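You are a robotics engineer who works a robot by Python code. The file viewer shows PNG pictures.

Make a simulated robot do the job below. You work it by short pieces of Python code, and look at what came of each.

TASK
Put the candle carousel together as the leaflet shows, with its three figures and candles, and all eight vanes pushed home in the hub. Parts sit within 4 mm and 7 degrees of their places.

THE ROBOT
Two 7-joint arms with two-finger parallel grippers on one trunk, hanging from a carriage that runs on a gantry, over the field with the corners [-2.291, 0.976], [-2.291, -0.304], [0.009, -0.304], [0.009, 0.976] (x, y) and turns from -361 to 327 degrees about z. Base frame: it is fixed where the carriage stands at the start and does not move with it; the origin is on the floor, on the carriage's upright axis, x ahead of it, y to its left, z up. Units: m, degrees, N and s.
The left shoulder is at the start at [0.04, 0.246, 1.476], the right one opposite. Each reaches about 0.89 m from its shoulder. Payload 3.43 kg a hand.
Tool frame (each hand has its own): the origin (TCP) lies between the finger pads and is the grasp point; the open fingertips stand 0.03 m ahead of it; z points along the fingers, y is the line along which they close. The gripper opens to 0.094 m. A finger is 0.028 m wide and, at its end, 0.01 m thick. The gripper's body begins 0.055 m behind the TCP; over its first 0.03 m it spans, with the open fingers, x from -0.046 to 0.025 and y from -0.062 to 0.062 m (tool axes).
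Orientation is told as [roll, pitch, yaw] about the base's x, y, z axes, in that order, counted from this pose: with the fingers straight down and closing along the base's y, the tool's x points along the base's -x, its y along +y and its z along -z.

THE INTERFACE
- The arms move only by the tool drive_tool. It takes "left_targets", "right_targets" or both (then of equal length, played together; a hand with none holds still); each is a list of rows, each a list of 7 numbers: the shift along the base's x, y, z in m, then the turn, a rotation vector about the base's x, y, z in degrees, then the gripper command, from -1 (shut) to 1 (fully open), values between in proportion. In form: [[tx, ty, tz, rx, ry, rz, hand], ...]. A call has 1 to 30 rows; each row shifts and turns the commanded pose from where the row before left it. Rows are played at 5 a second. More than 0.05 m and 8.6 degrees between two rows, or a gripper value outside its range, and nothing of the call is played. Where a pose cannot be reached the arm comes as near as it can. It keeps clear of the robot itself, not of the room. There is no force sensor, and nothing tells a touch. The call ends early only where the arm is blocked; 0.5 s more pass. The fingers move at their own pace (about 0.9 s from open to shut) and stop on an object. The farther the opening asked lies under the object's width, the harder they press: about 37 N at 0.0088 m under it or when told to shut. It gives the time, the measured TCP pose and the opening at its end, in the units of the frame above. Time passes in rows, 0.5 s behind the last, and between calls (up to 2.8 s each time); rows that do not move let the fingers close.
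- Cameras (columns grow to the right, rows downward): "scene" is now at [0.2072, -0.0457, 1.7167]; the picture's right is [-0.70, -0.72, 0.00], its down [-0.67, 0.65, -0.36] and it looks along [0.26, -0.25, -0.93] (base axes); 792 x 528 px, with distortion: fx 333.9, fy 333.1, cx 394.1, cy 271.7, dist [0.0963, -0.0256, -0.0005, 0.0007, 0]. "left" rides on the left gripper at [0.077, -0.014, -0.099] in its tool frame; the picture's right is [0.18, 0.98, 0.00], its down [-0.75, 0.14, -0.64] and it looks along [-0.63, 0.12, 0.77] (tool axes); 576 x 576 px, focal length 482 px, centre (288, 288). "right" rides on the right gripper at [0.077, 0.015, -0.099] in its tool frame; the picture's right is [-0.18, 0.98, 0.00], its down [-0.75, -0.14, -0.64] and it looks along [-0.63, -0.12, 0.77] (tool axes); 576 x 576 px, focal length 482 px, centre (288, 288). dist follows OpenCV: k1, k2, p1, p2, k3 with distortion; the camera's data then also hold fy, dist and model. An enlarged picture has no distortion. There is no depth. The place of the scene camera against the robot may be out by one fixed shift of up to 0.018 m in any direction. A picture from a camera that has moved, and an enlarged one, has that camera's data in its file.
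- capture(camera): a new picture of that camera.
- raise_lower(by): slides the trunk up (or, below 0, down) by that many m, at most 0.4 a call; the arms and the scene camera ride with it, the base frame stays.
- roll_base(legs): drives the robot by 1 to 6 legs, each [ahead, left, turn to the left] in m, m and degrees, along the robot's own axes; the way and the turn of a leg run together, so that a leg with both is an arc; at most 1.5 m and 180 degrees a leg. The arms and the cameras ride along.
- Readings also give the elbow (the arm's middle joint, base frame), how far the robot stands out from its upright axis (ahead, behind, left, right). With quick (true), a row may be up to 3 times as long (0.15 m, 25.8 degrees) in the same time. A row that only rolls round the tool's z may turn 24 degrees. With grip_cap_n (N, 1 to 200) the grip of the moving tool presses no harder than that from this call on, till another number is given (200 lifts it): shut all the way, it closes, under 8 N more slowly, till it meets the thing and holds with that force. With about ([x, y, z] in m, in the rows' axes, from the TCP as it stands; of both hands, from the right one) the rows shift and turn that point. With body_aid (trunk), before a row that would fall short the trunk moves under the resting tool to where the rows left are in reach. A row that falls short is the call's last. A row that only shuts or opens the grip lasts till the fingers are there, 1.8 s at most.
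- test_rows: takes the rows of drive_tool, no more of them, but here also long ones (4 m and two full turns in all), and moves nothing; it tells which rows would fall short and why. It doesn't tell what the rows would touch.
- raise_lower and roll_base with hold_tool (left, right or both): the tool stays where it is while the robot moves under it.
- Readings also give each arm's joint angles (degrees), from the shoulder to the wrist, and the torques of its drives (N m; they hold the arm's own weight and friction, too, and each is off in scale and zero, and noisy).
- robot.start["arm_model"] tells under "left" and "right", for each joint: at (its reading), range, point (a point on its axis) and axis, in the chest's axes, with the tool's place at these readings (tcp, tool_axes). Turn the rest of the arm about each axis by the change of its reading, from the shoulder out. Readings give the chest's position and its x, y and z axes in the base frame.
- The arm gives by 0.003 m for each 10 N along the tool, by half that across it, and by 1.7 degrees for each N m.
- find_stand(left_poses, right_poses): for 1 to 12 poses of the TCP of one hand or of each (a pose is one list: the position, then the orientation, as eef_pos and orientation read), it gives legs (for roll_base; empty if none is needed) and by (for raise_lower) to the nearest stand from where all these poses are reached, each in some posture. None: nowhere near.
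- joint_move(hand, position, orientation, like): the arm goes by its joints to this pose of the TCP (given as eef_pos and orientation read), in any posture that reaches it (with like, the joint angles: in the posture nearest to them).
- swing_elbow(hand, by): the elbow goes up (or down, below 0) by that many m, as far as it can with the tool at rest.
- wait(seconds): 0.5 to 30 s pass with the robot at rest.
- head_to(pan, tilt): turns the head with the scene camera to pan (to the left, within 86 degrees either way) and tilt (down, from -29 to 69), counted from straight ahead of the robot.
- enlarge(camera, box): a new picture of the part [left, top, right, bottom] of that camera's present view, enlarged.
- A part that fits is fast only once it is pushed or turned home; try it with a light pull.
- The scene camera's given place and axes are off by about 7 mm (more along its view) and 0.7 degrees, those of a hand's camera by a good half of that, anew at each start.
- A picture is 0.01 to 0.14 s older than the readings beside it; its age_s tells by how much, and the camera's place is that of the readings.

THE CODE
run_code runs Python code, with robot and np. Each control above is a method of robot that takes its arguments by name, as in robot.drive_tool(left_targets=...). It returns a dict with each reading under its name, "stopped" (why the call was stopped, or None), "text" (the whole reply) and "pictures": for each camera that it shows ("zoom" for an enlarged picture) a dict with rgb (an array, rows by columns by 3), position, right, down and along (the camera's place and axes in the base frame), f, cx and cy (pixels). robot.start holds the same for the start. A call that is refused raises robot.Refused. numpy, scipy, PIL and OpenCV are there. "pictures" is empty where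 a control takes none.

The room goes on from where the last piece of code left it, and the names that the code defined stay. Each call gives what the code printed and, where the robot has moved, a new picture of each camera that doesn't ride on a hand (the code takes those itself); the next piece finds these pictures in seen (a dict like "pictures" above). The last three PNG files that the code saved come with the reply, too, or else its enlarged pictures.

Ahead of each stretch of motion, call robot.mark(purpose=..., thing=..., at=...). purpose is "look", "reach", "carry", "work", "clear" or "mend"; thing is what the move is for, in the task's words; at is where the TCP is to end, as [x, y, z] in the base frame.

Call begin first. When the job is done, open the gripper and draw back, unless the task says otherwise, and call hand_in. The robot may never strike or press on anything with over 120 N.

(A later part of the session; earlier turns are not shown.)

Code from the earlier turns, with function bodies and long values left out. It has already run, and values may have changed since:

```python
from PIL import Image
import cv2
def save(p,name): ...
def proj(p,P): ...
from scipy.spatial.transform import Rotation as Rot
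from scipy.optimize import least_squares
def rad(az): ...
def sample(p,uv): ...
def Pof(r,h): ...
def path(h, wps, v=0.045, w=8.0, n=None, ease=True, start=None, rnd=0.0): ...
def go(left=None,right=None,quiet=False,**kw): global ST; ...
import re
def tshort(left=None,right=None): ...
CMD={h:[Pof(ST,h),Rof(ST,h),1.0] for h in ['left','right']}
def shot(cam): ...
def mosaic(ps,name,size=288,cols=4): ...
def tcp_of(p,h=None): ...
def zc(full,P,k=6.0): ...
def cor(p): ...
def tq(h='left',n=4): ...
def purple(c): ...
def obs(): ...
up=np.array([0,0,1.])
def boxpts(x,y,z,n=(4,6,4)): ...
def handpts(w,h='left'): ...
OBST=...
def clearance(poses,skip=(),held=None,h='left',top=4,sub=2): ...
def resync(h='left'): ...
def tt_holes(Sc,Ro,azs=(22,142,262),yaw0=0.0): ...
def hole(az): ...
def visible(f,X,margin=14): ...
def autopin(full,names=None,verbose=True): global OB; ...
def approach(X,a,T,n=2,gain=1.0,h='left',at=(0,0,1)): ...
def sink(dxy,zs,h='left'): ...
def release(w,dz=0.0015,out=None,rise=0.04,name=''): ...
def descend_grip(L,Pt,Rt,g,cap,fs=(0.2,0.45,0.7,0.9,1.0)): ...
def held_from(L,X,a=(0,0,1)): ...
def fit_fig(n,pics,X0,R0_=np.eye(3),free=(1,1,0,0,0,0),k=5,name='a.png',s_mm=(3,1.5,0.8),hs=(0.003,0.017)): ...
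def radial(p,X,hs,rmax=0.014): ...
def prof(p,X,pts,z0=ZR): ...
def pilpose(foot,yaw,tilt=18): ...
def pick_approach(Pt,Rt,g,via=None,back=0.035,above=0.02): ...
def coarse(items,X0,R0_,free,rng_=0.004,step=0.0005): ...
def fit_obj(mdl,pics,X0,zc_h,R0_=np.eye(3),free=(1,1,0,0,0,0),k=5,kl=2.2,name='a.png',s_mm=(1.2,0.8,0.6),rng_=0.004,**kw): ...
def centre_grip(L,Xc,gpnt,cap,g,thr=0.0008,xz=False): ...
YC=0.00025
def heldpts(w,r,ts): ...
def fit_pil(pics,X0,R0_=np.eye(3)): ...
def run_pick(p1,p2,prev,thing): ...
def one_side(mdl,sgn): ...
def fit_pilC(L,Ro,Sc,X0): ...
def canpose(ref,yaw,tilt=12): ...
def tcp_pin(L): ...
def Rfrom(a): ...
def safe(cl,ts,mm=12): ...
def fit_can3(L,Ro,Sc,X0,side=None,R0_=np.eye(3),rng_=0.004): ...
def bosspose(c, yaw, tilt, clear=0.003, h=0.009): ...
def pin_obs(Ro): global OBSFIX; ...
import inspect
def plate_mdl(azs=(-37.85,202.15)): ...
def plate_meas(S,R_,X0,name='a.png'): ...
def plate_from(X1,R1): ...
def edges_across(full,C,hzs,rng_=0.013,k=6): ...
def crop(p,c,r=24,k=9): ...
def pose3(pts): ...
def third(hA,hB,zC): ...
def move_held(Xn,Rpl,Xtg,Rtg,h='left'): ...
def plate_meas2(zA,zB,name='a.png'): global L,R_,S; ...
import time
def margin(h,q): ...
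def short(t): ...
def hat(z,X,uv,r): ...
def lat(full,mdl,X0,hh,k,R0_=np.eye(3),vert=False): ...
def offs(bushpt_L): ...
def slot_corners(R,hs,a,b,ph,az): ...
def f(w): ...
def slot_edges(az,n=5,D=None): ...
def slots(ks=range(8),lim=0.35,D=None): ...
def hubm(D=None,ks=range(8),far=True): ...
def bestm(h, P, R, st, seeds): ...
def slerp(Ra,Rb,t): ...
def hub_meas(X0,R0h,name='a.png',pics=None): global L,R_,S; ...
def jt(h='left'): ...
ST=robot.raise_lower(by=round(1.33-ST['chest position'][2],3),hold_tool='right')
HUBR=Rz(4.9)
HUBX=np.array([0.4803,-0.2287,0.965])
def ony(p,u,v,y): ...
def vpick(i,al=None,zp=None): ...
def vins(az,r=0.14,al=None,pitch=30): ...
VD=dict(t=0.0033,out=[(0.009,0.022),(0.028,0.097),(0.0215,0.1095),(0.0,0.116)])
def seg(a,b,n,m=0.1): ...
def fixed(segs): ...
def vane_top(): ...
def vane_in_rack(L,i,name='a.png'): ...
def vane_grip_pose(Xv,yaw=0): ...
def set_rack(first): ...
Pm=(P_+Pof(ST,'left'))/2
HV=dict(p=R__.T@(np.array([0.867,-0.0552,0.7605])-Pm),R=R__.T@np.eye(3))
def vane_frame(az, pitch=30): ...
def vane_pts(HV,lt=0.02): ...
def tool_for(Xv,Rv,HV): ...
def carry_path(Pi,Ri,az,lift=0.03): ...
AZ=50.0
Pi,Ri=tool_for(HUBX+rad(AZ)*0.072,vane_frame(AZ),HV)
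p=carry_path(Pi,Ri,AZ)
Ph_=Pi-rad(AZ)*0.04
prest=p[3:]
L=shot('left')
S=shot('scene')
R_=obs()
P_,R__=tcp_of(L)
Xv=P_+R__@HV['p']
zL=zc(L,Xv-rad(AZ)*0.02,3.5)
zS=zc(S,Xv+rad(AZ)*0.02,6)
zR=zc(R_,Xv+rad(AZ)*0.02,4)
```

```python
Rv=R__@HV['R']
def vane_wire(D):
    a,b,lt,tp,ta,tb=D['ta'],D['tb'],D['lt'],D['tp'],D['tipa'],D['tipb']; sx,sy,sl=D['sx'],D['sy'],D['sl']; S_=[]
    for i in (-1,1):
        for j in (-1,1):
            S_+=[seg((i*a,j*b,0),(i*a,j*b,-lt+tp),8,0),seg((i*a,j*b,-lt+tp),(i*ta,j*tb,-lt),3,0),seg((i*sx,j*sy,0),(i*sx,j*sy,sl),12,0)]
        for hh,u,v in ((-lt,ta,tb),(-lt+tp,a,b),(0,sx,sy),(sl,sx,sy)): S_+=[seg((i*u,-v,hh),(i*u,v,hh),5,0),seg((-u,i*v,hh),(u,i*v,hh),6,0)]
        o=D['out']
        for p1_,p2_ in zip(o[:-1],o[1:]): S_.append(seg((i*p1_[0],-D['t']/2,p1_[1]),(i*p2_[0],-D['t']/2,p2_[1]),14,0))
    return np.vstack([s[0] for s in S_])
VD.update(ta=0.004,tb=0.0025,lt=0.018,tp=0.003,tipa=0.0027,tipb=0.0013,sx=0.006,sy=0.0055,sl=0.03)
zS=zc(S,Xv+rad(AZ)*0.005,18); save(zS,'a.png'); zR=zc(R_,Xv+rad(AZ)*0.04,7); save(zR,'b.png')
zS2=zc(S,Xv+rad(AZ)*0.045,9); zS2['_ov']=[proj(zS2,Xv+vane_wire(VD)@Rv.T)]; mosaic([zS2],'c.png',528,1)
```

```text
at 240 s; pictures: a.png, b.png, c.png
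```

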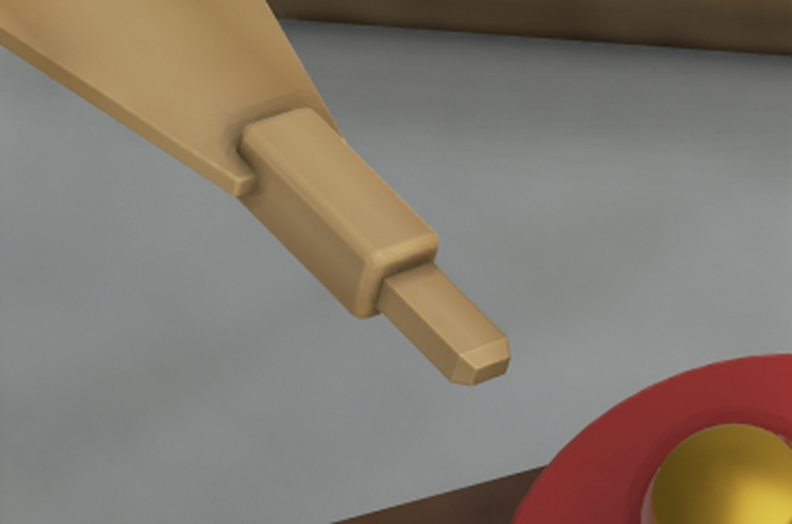

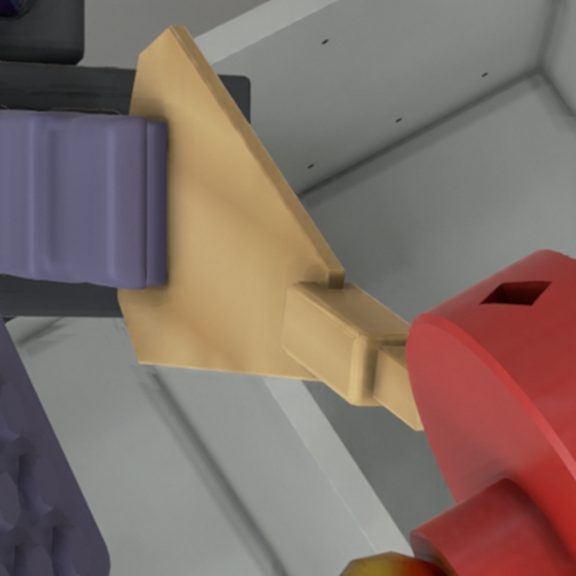

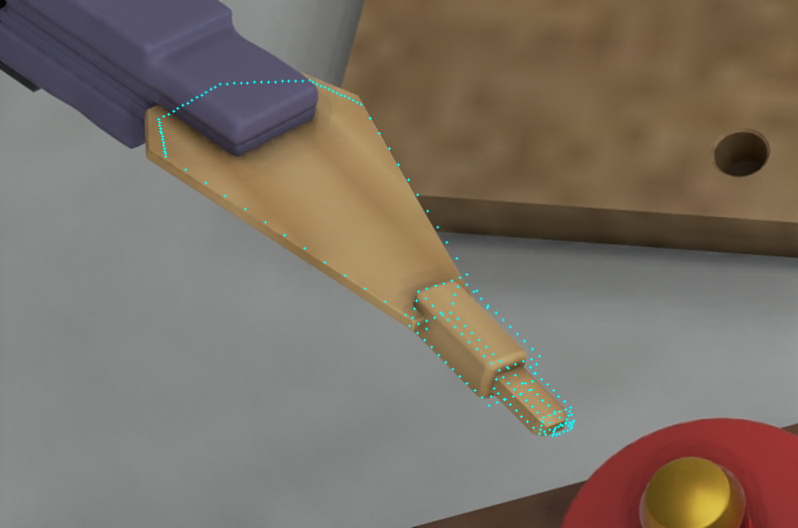

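```python
from scipy.spatial import ConvexHull
VD=dict(ta=0.004,tb=0.0025,lt=0.018,tp=0.0025,tipa=0.003,tipb=0.0015,sx=0.006,sy=0.0055,sl=0.03,rr=0.0015,t=0.003,w0=0.009,h0=0.026,w1=0.028,h1=0.097,w2=0.0215,h2=0.1095,h3=0.116)
def vparts(D):
    q=[(-1,-1),(-1,1),(1,1),(1,-1)]
    ten=[(i*D['ta'],j*D['tb'],h) for h in (0.002,-D['lt']+D['tp']) for i,j in q]+[(i*D['tipa'],j*D['tipb'],-D['lt']) for i,j in q]
    r=D['rr']; sh=[]
    for i,j in q:
        for h,s in ((r,-1),(D['sl']-r,1)):
            for el,azs in ((0,(0,30,60,90)),(45,(0,45,90)),(90,(0,))):
                for az in azs:
                    ce,se=np.cos(np.radians(el)),np.sin(np.radians(el))
                    sh.append((i*(D['sx']-r+r*ce*np.cos(np.radians(az))),j*(D['sy']-r+r*ce*np.sin(np.radians(az))),h+s*r*se))
    bl=[(x,j*D['t']/2,h) for j in (-1,1) for x,h in ((D['w0'],D['h0']),(D['w1'],D['h1']),(D['w2'],D['h2']),(0,D['h3']),(-D['w2'],D['h2']),(-D['w1'],D['h1']),(-D['w0'],D['h0']))]
    return [np.array(v,float) for v in (ten,sh,bl)]
def vhulls(D):
    out=[]; off=0
    for V in vparts(D):
        h=ConvexHull(V); E=[]
        for f,(s,nb) in enumerate(zip(h.simplices,h.neighbors)):
            for k in range(3):
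                g=nb[k]
                if g>f and h.equations[f,:3]@h.equations[g,:3]<0.99999: e=[s[m] for m in range(3) if m!=k]; E.append((e[0]+off,e[1]+off,f,g))
        out.append((h.equations,np.array(E))); off+=len(V)
    return out
VH=vhulls(VD); VV=np.vstack(vparts(VD))
def hidden_by(eq,P,c,eps=0.00015):
    # segment P->c against a convex body
    a=P@eq[:,:3].T+eq[:,3]+eps; b=(c-P)@eq[:,:3].T
    with np.errstate(divide='ignore',invalid='ignore'): t=-a/b
    lo=np.where(b<0,t,0).max(1); hi=np.where(b>0,t,1).min(1); return lo<hi
def cyl_eq(r,h0,h1,n=24):
    an=np.linspace(0,2*np.pi,n,endpoint=False); return np.vstack([np.stack([np.cos(an),np.sin(an),0*an,0*an-r],1),[[0,0,1,-h1],[0,0,-1,h0]]])
HUBEQ=[cyl_eq(0.0356,-0.0104,0.0104),cyl_eq(0.012,0.009,0.044)]
def vane_edges(c,step=0.0012,hmax=1):
    I=[]
    for n,(eq,E) in enumerate(VH):
        fr=eq[:,:3]@c+eq[:,3]>0
        for i,j,f,g in E[fr[E[:,2]]!=fr[E[:,3]]]:
            l=np.linalg.norm(VV[i]-VV[j])
            if l<0.0018: continue
            m=max(2,int(l/(step*(1 if n==0 else 1.6 if n==1 else 3)))); mg=min(0.25,0.001/l)
            I+=[(i,j,t) for t in np.linspace(mg,1-mg,m)]
    I=np.array(I); i,j,t=I[:,0].astype(int),I[:,1].astype(int),I[:,2:]
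    P=VV[i]*(1-t)+VV[j]*t; ok=P[:,2]<hmax
    for eq,E in VH: ok&=~hidden_by(eq,P,c)
    T=VV[j]-VV[i]; return P[ok],(T/np.linalg.norm(T,axis=1)[:,None])[ok],(i[ok],j[ok],t[ok])
def RV(v): return cv2.Rodrigues(np.asarray(v,float))[0]
def bundle(items,obj,cams,s_mm=(2,1.2,0.7,0.5),dims=(),verbose=True,extra=None,others=()):
    # items: (picture, object); obj: name->[X,R,sd_t,sd_r]; cams: name->[dt,dr,sd_t,sd_r]
    global VH,VV
    on=list(obj); cn=list(cams); w=np.zeros(6*len(on)+6*len(cn)+len(dims)); D0=dict(VD)
    for k,n in enumerate(cn): w[6*(len(on)+k):6*(len(on)+k)+6]=np.r_[cams[n][0],cams[n][1]]
    sd=np.concatenate([np.r_[np.ones(3)*obj[n][2],np.ones(3)*obj[n][3]] for n in on]+[np.r_[np.ones(3)*cams[n][2],np.ones(3)*cams[n][3]] for n in cn]+[np.ones(len(dims))*0.001]); w0=w.copy()
    def unpack(w):
        O={n:(obj[n][0]+w[6*k:6*k+3],obj[n][1]@RV(w[6*k+3:6*k+6])) for k,n in enumerate(on)}; b=6*len(on)
        C={n:(w[b+6*k:b+6*k+3],RV(w[b+6*k+3:b+6*k+6])) for k,n in enumerate(cn)}
        return O,C,{**D0,**{d:D0[d]+w[b+6*len(cn)+k] for k,d in enumerate(dims)}}
    def pj(p,C,Pw):
        if p['_cam'] in C: dt,dR=C[p['_cam']]; Pw=p['position']+(Pw-p['position']-dt)@dR
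        return proj(p,Pw)
    for s in s_mm:
        O,C,Dd=unpack(w); data=[]
        if dims: VH=vhulls(Dd); VV=np.vstack(vparts(Dd))
        for p,n in items:
            X,R=O[n]; cw=p['position']+(C[p['_cam']][0] if p['_cam'] in C else 0); c=R.T@(cw-X); idx=None
            if n=='hub':
                Pb,Tb=hubm()(X,R,{'position':cw}); ok=~hidden_by(HUBEQ[1],Pb,c)
            else: Pb,Tb,idx=vane_edges(c); ok=np.ones(len(Pb),bool)
            Pw=X+Pb@R.T
            for m,(X2,R2) in list(O.items())+[('o',o_) for o_ in others]:
                if m==n: continue
                for eq in (HUBEQ if m=='hub' else [e for e,_ in VH]): ok&=~hidden_by(eq,(Pw-X2)@R2,R2.T@(cw-X2),eps=0 if m=='hub' else -0.0006)
            Tw=Tb@R.T; uv=pj(p,C,Pw); tv=pj(p,C,Pw+Tw*1e-4)-uv; tv/=np.linalg.norm(tv,axis=1)[:,None]+1e-12; nv=np.stack([-tv[:,1],tv[:,0]],1)
            ppm=p['f']/((Pw-p['position'])@p['along'])/1000; sp=np.maximum(s*ppm,2.0); t=np.linspace(-1,1,41)[None]*sp[:,None]
            Q=uv[:,None]+t[...,None]*nv[:,None]; H,W=p['rgb'].shape[:2]; ok&=(Q.min((1,2))>2)&(Q[...,0].max(1)<W-2)&(Q[...,1].max(1)<H-2)
            I=sample(p,Q); g=np.linalg.norm(np.gradient(I,axis=1),axis=-1)/(t[:,1]-t[:,0])[:,None]
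            gw=g*np.exp(-0.5*np.linspace(-1,1,41)**2)[None]; k=np.clip(gw.argmax(1),1,39); i=np.arange(len(k)); a,b,c_=g[i,k-1],g[i,k],g[i,k+1]
            off=np.clip(0.5*(a-c_)/np.minimum(a-2*b+c_,-1e-9),-1,1); E=uv+nv*(t[i,k]+off*(t[:,1]-t[:,0]))[:,None]
            ok&=(b>1.5)&(k>1)&(k<39)&~purple(I).any(1)
            if ok.sum(): data.append((p,n,Pb[ok],nv[ok],E[ok],ppm[ok],None if idx is None else [x[ok] for x in idx]))
        def f(w):
            O,C,Dd=unpack(w); V=np.vstack(vparts(Dd)) if dims else None; r=[]
            for p,n,Pb,nv,E,ppm,idx in data:
                if dims and idx is not None: Pb=V[idx[0]]*(1-idx[2])+V[idx[1]]*idx[2]
                r.append(((pj(p,C,O[n][0]+Pb@O[n][1].T)-E)*nv).sum(1)/ppm/0.15)
            return np.concatenate(r+[(w-w0)/sd]+([extra(O,C)] if extra else []))
        so=least_squares(f,w,loss='cauchy',x_scale=np.minimum(sd,0.005),max_nfev=25); w=so.x
    O,C,Dd=unpack(w); k=0; txt=[]
    for p,n,Pb,nv,E,ppm,idx in data:
        p.setdefault('_ov',[]).append(E); r=so.fun[k:k+len(E)]; k+=len(E); txt.append(f"{p['_cam']}/{n} {len(E)} {np.median(np.abs(r))*0.15:.2f}")
    if dims: VD.update(Dd); VH=vhulls(VD); VV=np.vstack(vparts(VD)); print({d:round(Dd[d]*1000,2) for d in dims})
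    if verbose: print('; '.join(txt),'| cams',{n:(np.round(C[n][0]*1000,1).tolist(),np.round(np.degrees(cv2.Rodrigues(C[n][1])[0].ravel()),2).tolist()) for n in C})
    return O,C
def pics_for(Xv,az):
    r=rad(az); global PICS
    zL1=zc(L,Xv-r*0.018,3.6); zL2=zc(L,Xv+r*0.075,2.6); zS1=zc(S,(Xv+HUBX)/2+r*0.0,9); zS2=zc(S,Xv+r*0.07,9); zR=zc(R_,(Xv+HUBX)/2+r*0.04,4)
    PICS=[zL1,zL2,zR,zS1,zS2]
    return [(zL1,'hub'),(zL1,'vane'),(zL2,'vane'),(zS1,'hub'),(zS1,'vane'),(zS2,'vane'),(zR,'hub'),(zR,'vane')]
def show(name='a.png'):
    mosaic(PICS[:3],name,480,3); a_=np.array(Image.open(name)); mosaic(PICS[3:],name,480,2); b_=np.array(Image.open(name)); W=max(a_.shape[1],b_.shape[1])
    Image.fromarray(np.vstack([np.pad(x,((0,0),(0,W-x.shape[1]),(0,0))) for x in (a_,b_)])).save(name)
Z3=np.zeros(3); t0=time.time()
items=pics_for(Xv,AZ)
O,C=bundle(items,dict(hub=[HUBX,HUBR,0.002,0.01],vane=[Xv+rad(AZ)*0.0015,Rv,0.003,0.02]),dict(left=[rad(AZ)*0.0015,Z3,0.002,0.004],right=[Z3,Z3,0.002,0.002]),s_mm=(2.5,1.8,1.2))
print(O['hub'][0],O['vane'][0],time.time()-t0); show()
```

```text
left/hub 66 0.09; left/vane 86 0.14; left/vane 51 0.09; scene/hub 167 0.08; scene/vane 96 0.11; scene/vane 121 0.08; right/hub 185 0.08; right/vane 91 0.20 | cams {'left': ([-2.6, -5.4, -4.0], [-0.33, -0.03, 0.25]), 'right': ([0.3, -2.7, 0.3], [-0.03, -0.09, -0.09])}
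[ 0.4817 -0.2285  0.9633] [ 0.5266 -0.172   0.9641] 6.3305768966674805
at 240 s; pictures: a.png
```

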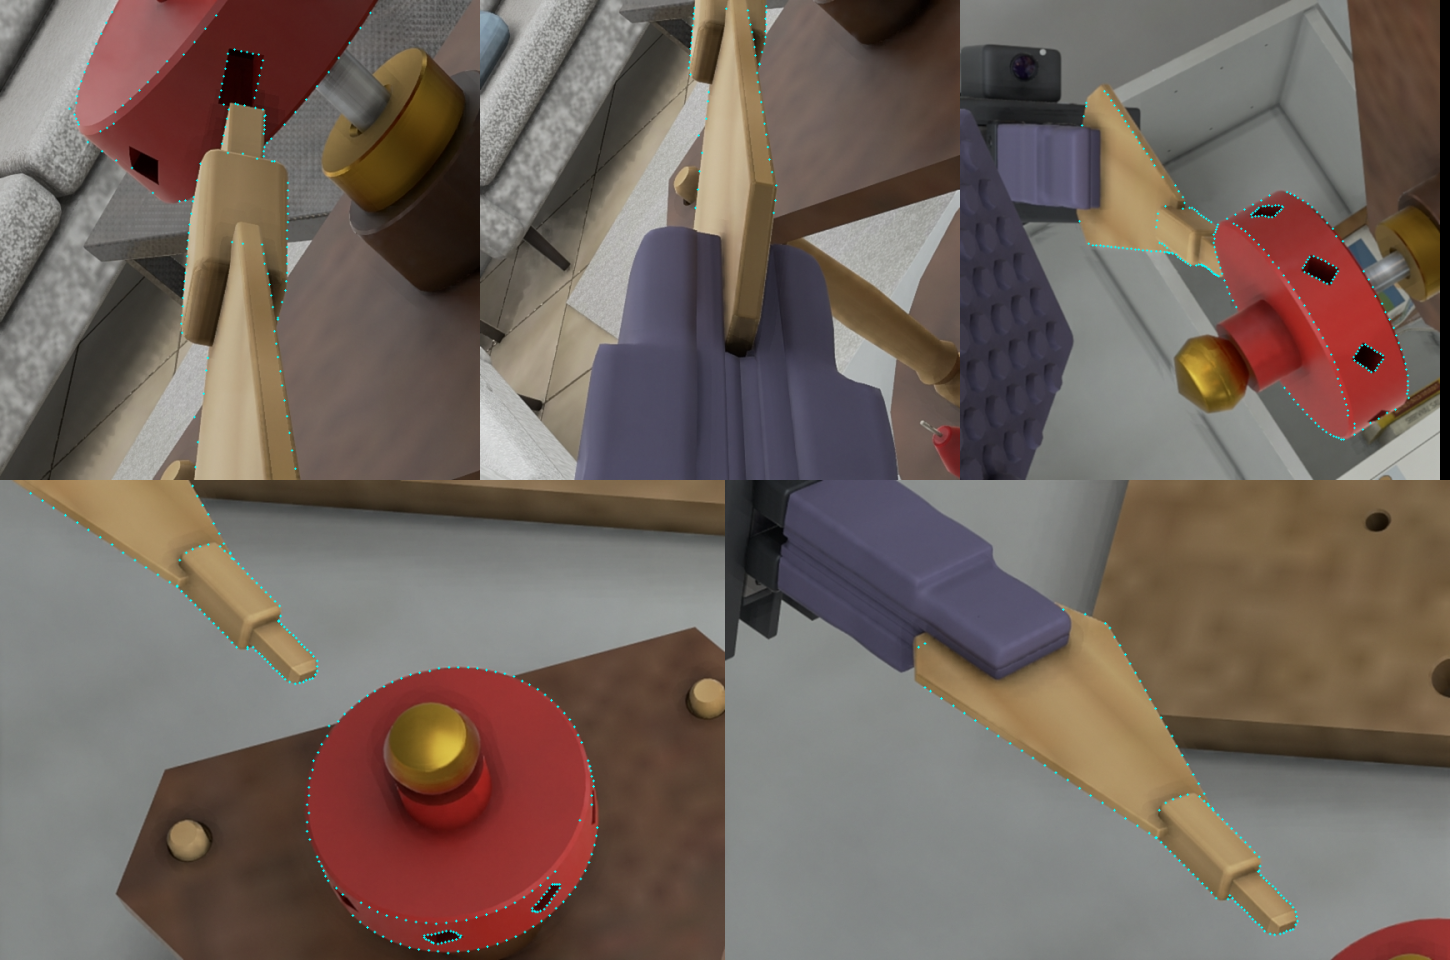

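```python
src=inspect.getsource(bundle).replace("[(w-w0)/sd]","[np.tile((w-w0)/sd/5,25)]"); exec(src); BSRC=src
def report(O,az):
    Xh,Rh=O['hub']; Xv,Rv=O['vane']; e=np.degrees(np.arctan2(Rh[1,0],Rh[0,0])); k=round((az-e)/45)
    Rs=Rh@vane_frame(45*k); mouth=Xh+Rs[:,2]*0.035; tip=Xv-Rv[:,2]*VD['lt']
    d=Rs.T@(tip-mouth); ang=np.degrees(Rot.from_matrix(Rs.T@Rv).as_rotvec())
    print('slot az %.1f'%(e+45*k),'hub',np.round(Xh,4),'tilt',np.round(np.degrees(Rh[:2,2]),2),'| tip (x,y,gap) mm',np.round(d*1000,2),'ang',np.round(ang,2),'shoulder gap %.2f'%((Rs.T@(Xv-mouth))[2]*1000))
    return mouth,Rs,d,ang
items=pics_for(O['vane'][0],AZ)
O,C=bundle(items,dict(hub=[*O['hub'],0.002,0.01],vane=[*O['vane'],0.003,0.02]),dict(left=[Z3,Z3,0.0015,0.004],right=[Z3,Z3,0.002,0.002]),s_mm=(2,1.2,0.8,0.6),dims=('ta','tb','lt','tp','tipa','tipb','sx','sy','sl','t','w0','h0','w1','h1','w2'))
report(O,AZ); show()
```

```text
{'ta': np.float64(3.95), 'tb': np.float64(2.52), 'lt': np.float64(18.68), 'tp': np.float64(2.52), 'tipa': np.float64(2.82), 'tipb': np.float64(1.57), 'sx': np.float64(5.79), 'sy': np.float64(5.93), 'sl': np.float64(28.85), 't': np.float64(3.06), 'w0': np.float64(8.89), 'h0': np.float64(23.78), 'w1': np.float64(29.76), 'h1': np.float64(99.03), 'w2': np.float64(23.46)}
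left/hub 92 0.12; left/vane 91 0.04; left/vane 51 0.04; scene/hub 174 0.05; scene/vane 96 0.03; scene/vane 125 0.04; right/hub 186 0.08; right/vane 98 0.06 | cams {'left': ([0.2, -0.0, 0.2], [0.18, 0.21, 0.1]), 'right': ([1.3, -2.5, -0.4], [0.11, -0.19, 0.09])}
slot az 50.2 hub [ 0.4813 -0.2287  0.9639] tilt [ 0.06 -0.08] | tip (x,y,gap) mm [-2.33 -0.02 19.04] ang [0.3  1.01 0.3 ] shoulder gap 37.71
at 240 s; pictures: a.png
```

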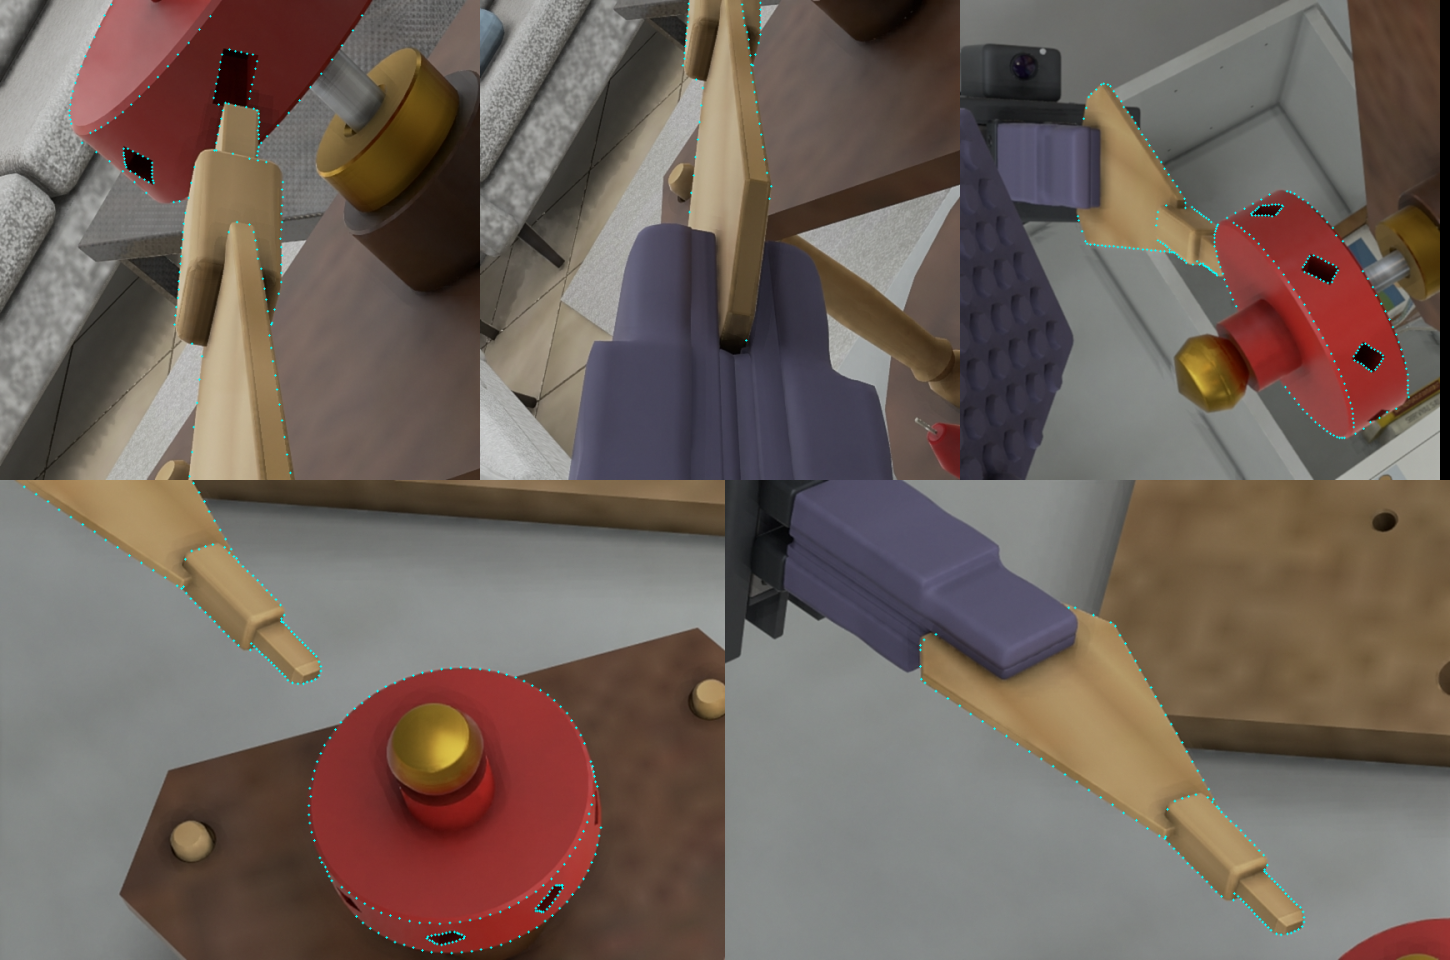

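```python
VD.update(sx=0.0059,sy=0.0059,h2=0.1115,h3=0.118); VH=vhulls(VD); VV=np.vstack(vparts(VD))
mouth,Rs,d,ang=report(O,AZ); HUBX=O['hub'][0].copy(); HUBR=O['hub'][1].copy(); CAMR=[C['right'][0].copy(),cv2.Rodrigues(C['right'][1])[0].ravel()]
def vmove(O,mouth,Rs,gap,fs,gain=1.0,rot=True):
    Xv,Rv=O['vane']; Rt=Rs if rot else Rv; tipT=mouth+Rs[:,2]*gap; tip=Xv-Rv[:,2]*VD['lt']
    Pn,Rn=move_held(tip,Rv,tipT,Rt); P0,R0c,g=CMD['left']; D=Pn-P0; ax=Rs[:,2]*(D@Rs[:,2]); la=(D-ax)*gain
    return [(P0+la*min(1,a)+ax*f,slerp(R0c,Rn,min(1,a)),g) for a,f in fs]
def vmeas(Xv0,Rv0,az,s_mm=(2,1.2,0.7,0.5),others=(),name='a.png',hub0=None):
    global L,S,R_,O,C
    L=shot('left'); S=shot('scene'); autopin(S,verbose=False); R_=obs()
    items=pics_for(Xv0,az); P_,R__=tcp_of(L)
    # start the hand camera where it agrees with the expected vane
    dt=Xv0-(P_+R__@HV['p']); h0=hub0 or (HUBX,HUBR)
    O,C=bundle(items,dict(hub=[*h0,0.002,0.02],vane=[Xv0,Rv0,0.003,0.02]),dict(left=[dt,Z3,0.002,0.004],right=[CAMR[0],CAMR[1],0.0003,0.0005]),s_mm=s_mm,others=others)
    dt,dR=C['left']; cpos=cor(L)['position']; Xl=cpos+(O['vane'][0]-cpos-dt)@dR
    print('in hand',np.round(R__.T@(Xl-P_)*1000,2),np.round(np.degrees(Rot.from_matrix(HV['R'].T@R__.T@dR.T@O['vane'][1]).as_rotvec()),2))
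    show(name); return report(O,az)
P_,R__=tcp_of(L); dt,dR=C['left']; cpos=cor(L)['position']
HVn=dict(p=R__.T@(cpos+(O['vane'][0]-cpos-dt)@dR-P_),R=R__.T@dR.T@O['vane'][1]); print(HVn['p'],HV['p'],np.degrees(Rot.from_matrix(HV['R'].T@HVn['R']).as_rotvec())); HV0=HV; HV=HVn
go(vmove(O,mouth,Rs,0.0025,((0.6,0.35),(1,0.7),(1,0.92),(1,1)))); tq(n=2)
mouth,Rs,d,ang=vmeas(mouth+Rs[:,2]*(0.0025+VD['lt']),Rs,AZ)
```

```text
slot az 50.2 hub [ 0.4813 -0.2287  0.9639] tilt [ 0.06 -0.08] | tip (x,y,gap) mm [-2.33 -0.02 19.04] ang [0.3  1.01 0.3 ] shoulder gap 37.71
[0.0211 0.0001 0.12  ] [0.0197 0.0003 0.1217] [0.04   0.69   0.1369]
left pos [ 0.5886 -0.089   0.9687] ori [-82.4, 28.7, -23.9] open 0.0019 err mm [-0.5 -1.8 -0.2] rot err [-0.14 -0.08 -0.04] q [44.9, 78.7, -98.9, 56.2, -59.7, 103.2, 99.0] elbow [0.4837, 0.0529, 1.2592] chest z 1.333 t 241.5
[0.6008, -0.0775, 0.9708] [6.11, 15.52, 5.76, -3.31, -0.19, 1.04, -0.1]
[0.5886, -0.089, 0.9687] [5.86, 16.93, 5.53, -2.38, -0.27, 1.02, -0.02]
left/hub 61 0.10; left/vane 88 0.04; left/vane 45 0.04; scene/hub 173 0.03; scene/vane 91 0.06; scene/vane 111 0.05; right/hub 188 0.07; right/vane 79 0.08 | cams {'left': ([0.4, -0.3, -1.4], [0.27, 0.1, 0.28]), 'right': ([1.4, -2.6, -0.5], [0.09, -0.19, 0.09])}
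in hand [ 21.17   0.09 119.21] [-0.06  0.25 -0.13]
slot az 50.2 hub [ 0.4815 -0.2286  0.9636] tilt [ 0.11 -0.11] | tip (x,y,gap) mm [ 0.89 -0.74  3.05] ang [-0.16 -0.18 -0.08] shoulder gap 21.73
at 242 s; pictures: scene, a.png
```

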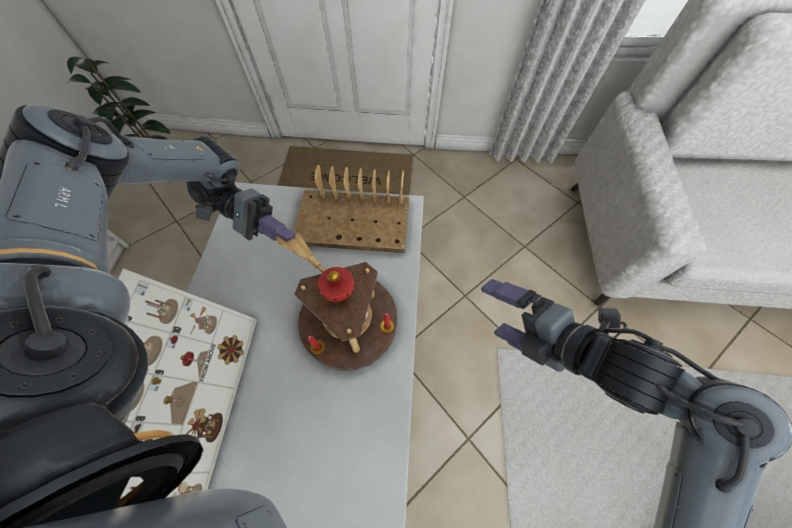

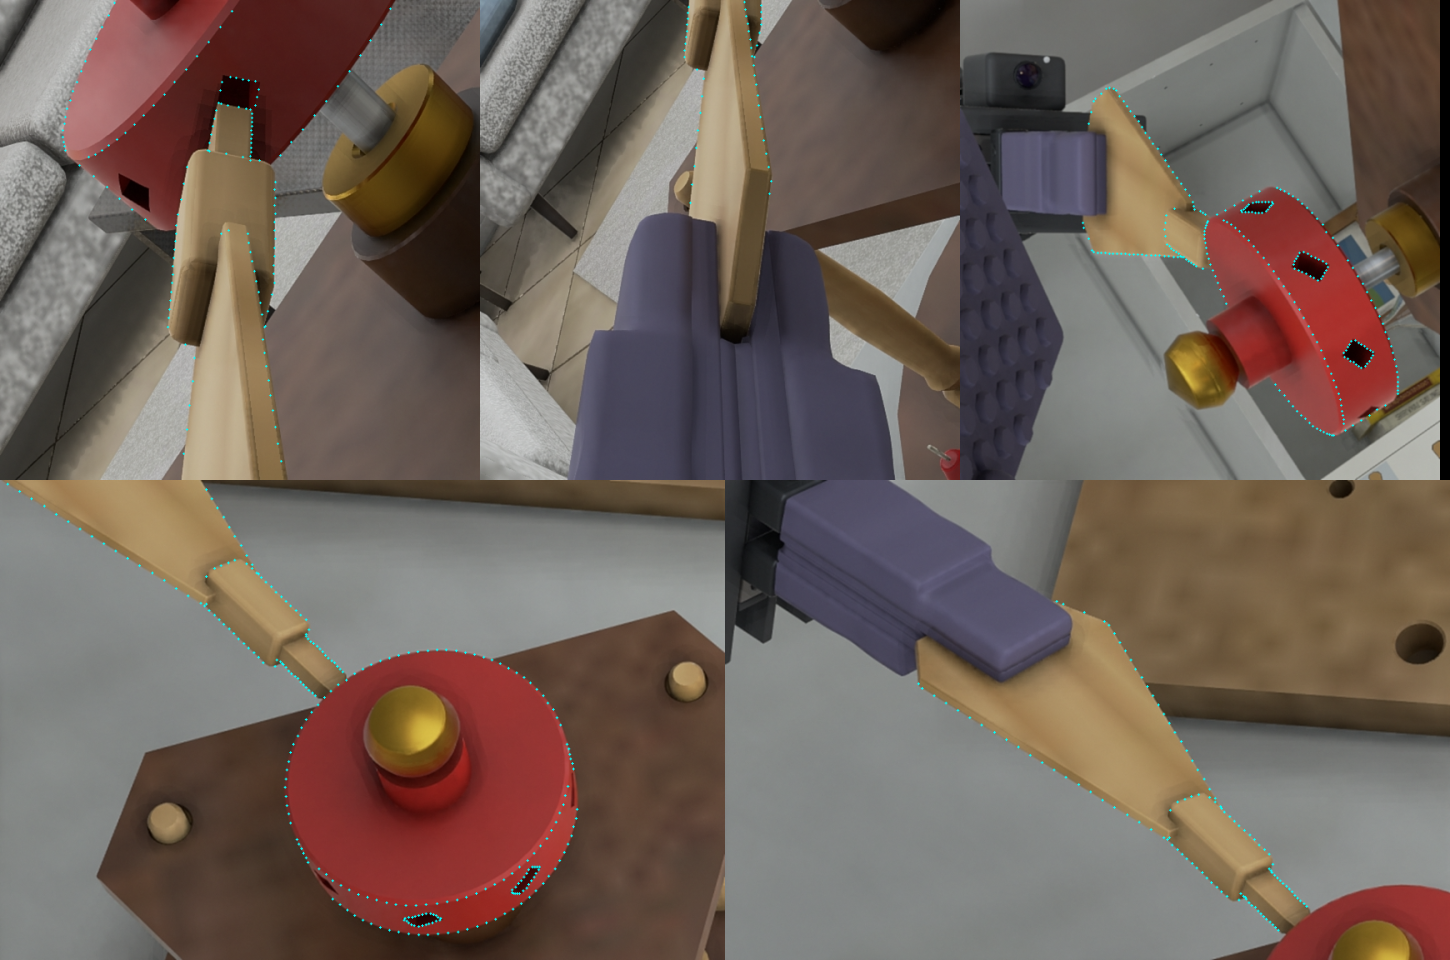

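```python
robot.mark(purpose='work',thing='first vane',at=[float(x) for x in CMD['left'][0]-Rs[:,2]*0.022])
go(vmove(O,mouth,Rs,-0.004,((1,0.15),(1,0.35),(1,0.7),(1,1)),rot=False)); tq(n=2)
mouth,Rs,d,ang=vmeas(mouth+Rs[:,2]*(-0.004+VD['lt']),Rs,AZ)
```

```text
left pos [ 0.5823 -0.0924  0.9681] ori [-82.4, 28.7, -23.9] open 0.0019 err mm [-1.4 -0.5 -0.6] rot err [-0.14 -0.08 -0.04] q [43.4, 78.6, -97.0, 57.2, -63.3, 102.3, 95.6] elbow [0.4841, 0.051, 1.2558] chest z 1.333 t 242.6
[0.5886, -0.089, 0.9687] [5.86, 16.93, 5.53, -2.38, -0.27, 1.02, -0.02]
[0.5823, -0.0924, 0.9681] [5.87, 17.32, 5.29, -2.38, -0.26, 1.06, -0.02]
left/hub 55 0.07; left/vane 74 0.04; left/vane 38 0.05; scene/hub 175 0.04; scene/vane 81 0.05; scene/vane 100 0.05; right/hub 187 0.07; right/vane 72 0.08 | cams {'left': ([0.9, -0.1, -1.0], [0.43, 0.13, 0.35]), 'right': ([1.4, -2.5, -0.6], [0.08, -0.19, 0.08])}
in hand [ 20.99   0.08 119.71] [-0.12  0.33 -0.21]
slot az 52.4 hub [ 0.481  -0.229   0.9635] tilt [1.25 1.44] | tip (x,y,gap) mm [-0.06  0.46 -3.64] ang [ 2.53  0.82 -0.02] shoulder gap 15.01
at 243 s; pictures: scene, a.png
```

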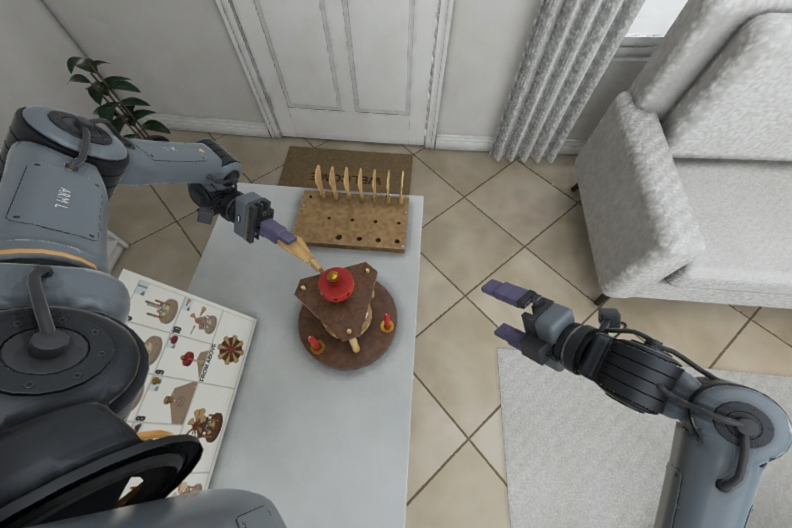

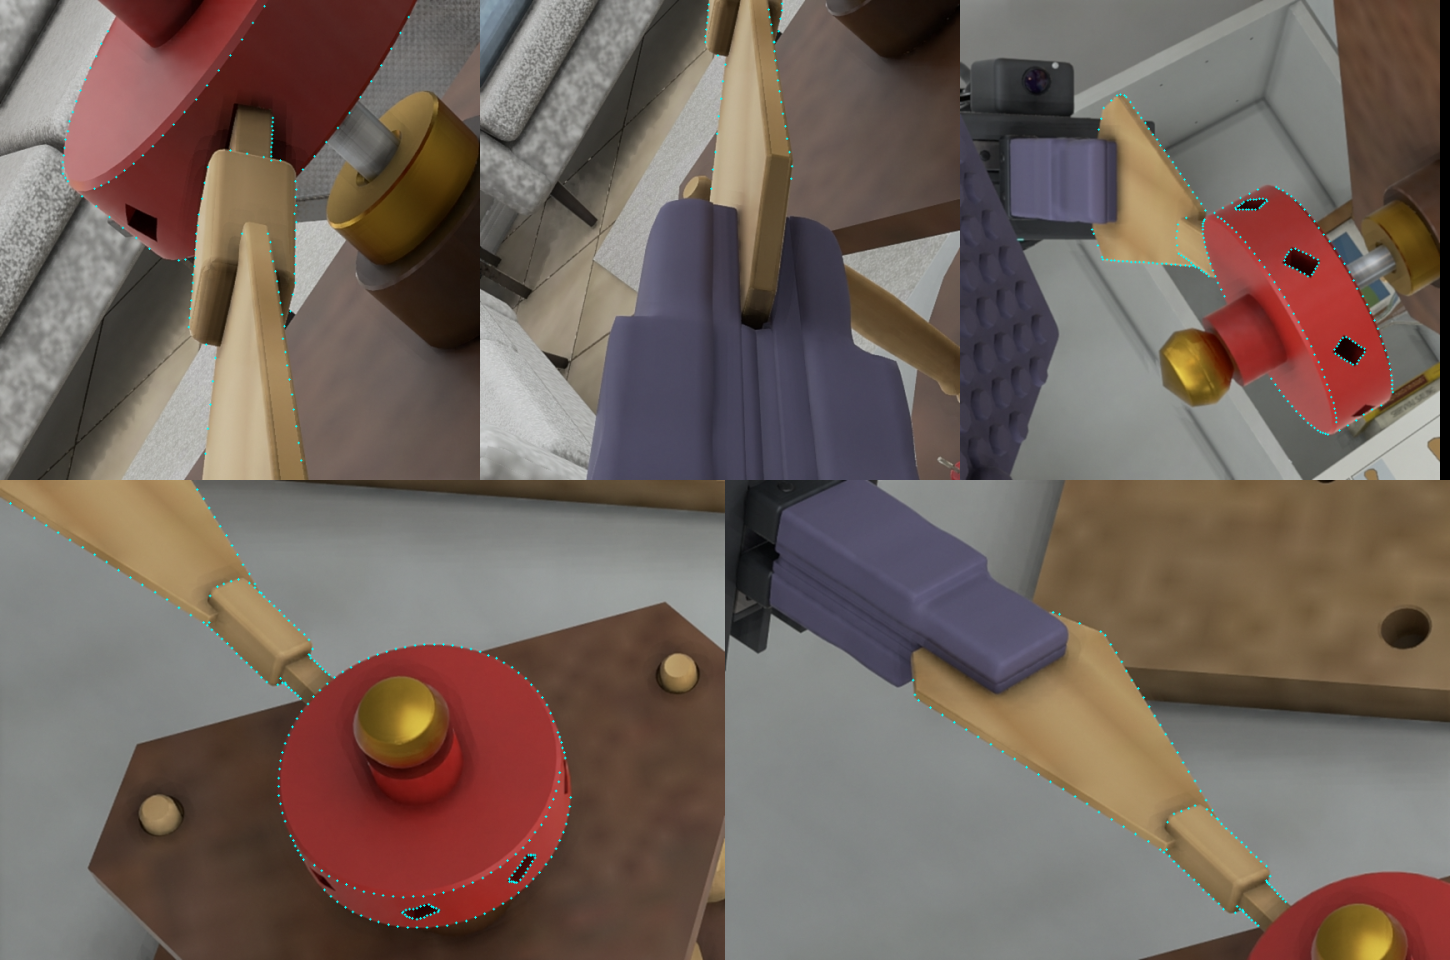

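```python
HUB0=np.array([0.4814,-0.2286,0.9637])
def voff(O,H0=None):
    H0=HUB0 if H0 is None else H0; Xv,Rv=O['vane']; a=Rv[:,2]; az=np.degrees(np.arctan2(a[1],a[0])); F=np.stack([rad(az),rad(az+90),up],1)
    tip=Xv-a*VD['lt']; e=F.T@(tip-H0); print('vane az %.1f elev %.2f pitch %.1f | tip r %.2f t %.2f z %.2f | hub shift'%(az,np.degrees(np.arcsin(a[2])),np.degrees(np.arcsin(-Rv[2,0])),*(e*1000)),np.round(F.T@(O['hub'][0]-H0)*1000,2)); return az,F,e
az,F,e=voff(O)
```

```text
vane az 50.4 elev -0.12 pitch 30.1 | tip r 30.74 t 1.42 z -1.61 | hub shift [-0.56  0.05 -0.2 ]
at 243 s; pictures: none, as the robot has not moved
```

```python
def vpush(F,e,dr,fs,gain=0.8):
    P0,Rn,g=CMD['left']; la=-(F[:,1]*e[1]+F[:,2]*e[2])*gain
    return [(P0+la*a-F[:,0]*dr*f,Rn,g) for a,f in fs]
Xv,Rv=O['vane']; go(vpush(F,e,0.009,((0.7,0.2),(1,0.55),(1,0.85),(1,1)))); tq(n=2)
mouth,Rs,d,ang=vmeas(Xv-F[:,0]*0.009-(F[:,1]*e[1]+F[:,2]*e[2])*0.8,Rv,AZ); az,F,e=voff(O)
```

```text
left pos [ 0.5796 -0.1002  0.9689] ori [-82.3, 28.9, -23.9] open 0.0019 err mm [ 0.7 -0.6 -1.1] rot err [ 0.02  0.06 -0.09] q [42.7, 78.5, -94.9, 58.2, -67.4, 101.0, 92.5] elbow [0.4838, 0.0491, 1.2572] chest z 1.333 t 243.7
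[0.5823, -0.0924, 0.9681] [5.87, 17.32, 5.29, -2.38, -0.26, 1.06, -0.02]
[0.5796, -0.1002, 0.9689] [5.85, 16.65, 5.93, -2.14, -0.34, 1.07, -0.05]
left/hub 65 0.06; left/vane 67 0.05; left/vane 49 0.04; scene/hub 175 0.04; scene/vane 66 0.05; scene/vane 84 0.05; right/hub 189 0.06; right/vane 68 0.08 | cams {'left': ([-1.3, 0.7, -0.1], [0.44, 0.03, 0.44]), 'right': ([1.4, -2.8, -0.6], [0.08, -0.19, 0.06])}
in hand [ 20.97   0.1  119.64] [-0.17  0.43 -0.22]
slot az 50.9 hub [ 0.4817 -0.2291  0.9634] tilt [ 0.15 -0.2 ] | tip (x,y,gap) mm [  0.1   -0.03 -12.05] ang [ 0.09  0.42 -0.24] shoulder gap 6.63
vane az 50.5 elev -0.06 pitch 30.0 | tip r 22.75 t -0.49 z -0.29 | hub shift [-0.2  -0.55 -0.3 ]
at 244 s; pictures: scene, a.png
```

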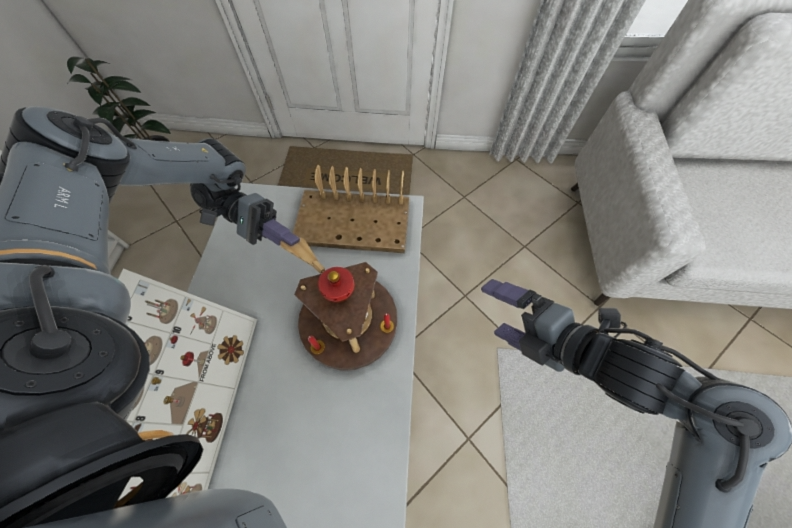

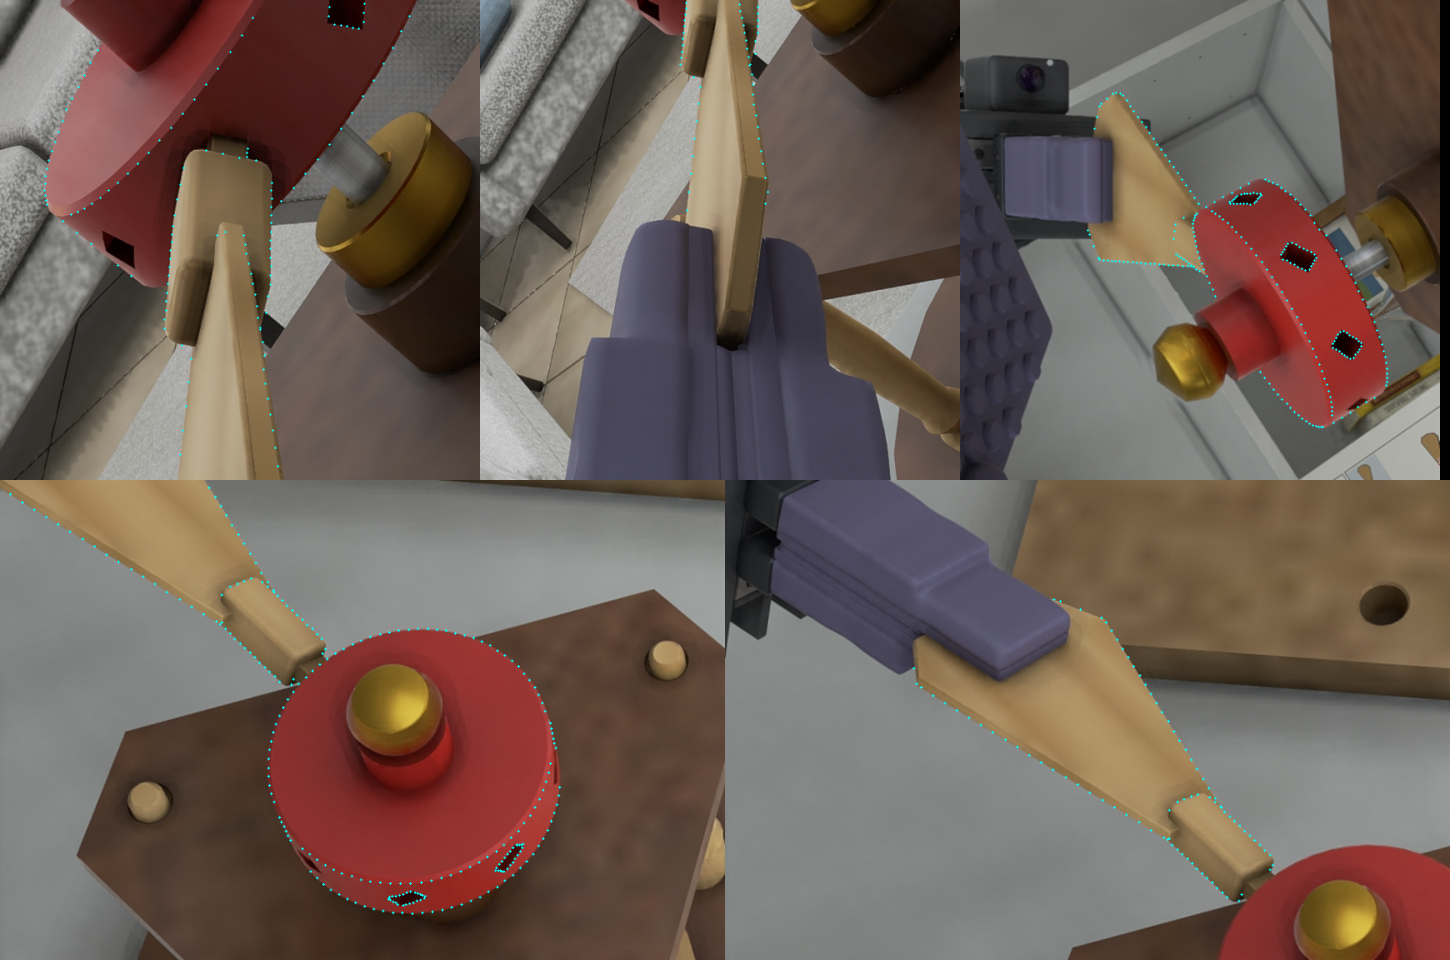

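```python
Xv,Rv=O['vane']; go(vpush(F,e,0.0078,((0.7,0.35),(1,0.7),(1,0.9),(1,1)),gain=0.4)); tq(n=2)
mouth,Rs,d,ang=vmeas(Xv-F[:,0]*0.007,Rv,AZ); az,F,e=voff(O)
```

```text
left pos [ 0.5735 -0.1054  0.97  ] ori [-82.3, 28.8, -23.9] open 0.0019 err mm [-0.3  0.1 -0.1] rot err [-0.02 -0.03 -0.09] q [41.6, 78.2, -92.8, 58.9, -71.9, 99.9, 88.8] elbow [0.4851, 0.0509, 1.2559] chest z 1.333 t 244.8
[0.5796, -0.1002, 0.9689] [5.85, 16.65, 5.93, -2.14, -0.34, 1.07, -0.05]
[0.5735, -0.1054, 0.97] [5.74, 16.6, 6.1, -1.75, -0.41, 1.08, -0.06]
left/hub 75 0.06; left/vane 63 0.05; left/vane 39 0.05; scene/hub 175 0.04; scene/vane 60 0.05; scene/vane 76 0.04; right/hub 189 0.07; right/vane 63 0.09 | cams {'left': ([-0.0, -0.6, -0.9], [0.44, -0.02, 0.28]), 'right': ([1.3, -2.7, -0.5], [0.09, -0.19, 0.08])}
in hand [ 21.15   0.11 119.83] [-0.15  0.44 -0.16]
slot az 50.2 hub [ 0.4806 -0.2302  0.9636] tilt [-0.44 -0.43] | tip (x,y,gap) mm [ -0.49  -0.46 -18.42] ang [-0.66  0.2   0.04] shoulder gap 0.26
vane az 50.4 elev -0.06 pitch 30.0 | tip r 14.83 t -0.28 z 0.71 | hub shift [-1.75 -0.43 -0.11]
at 245 s; pictures: scene, a.png
```

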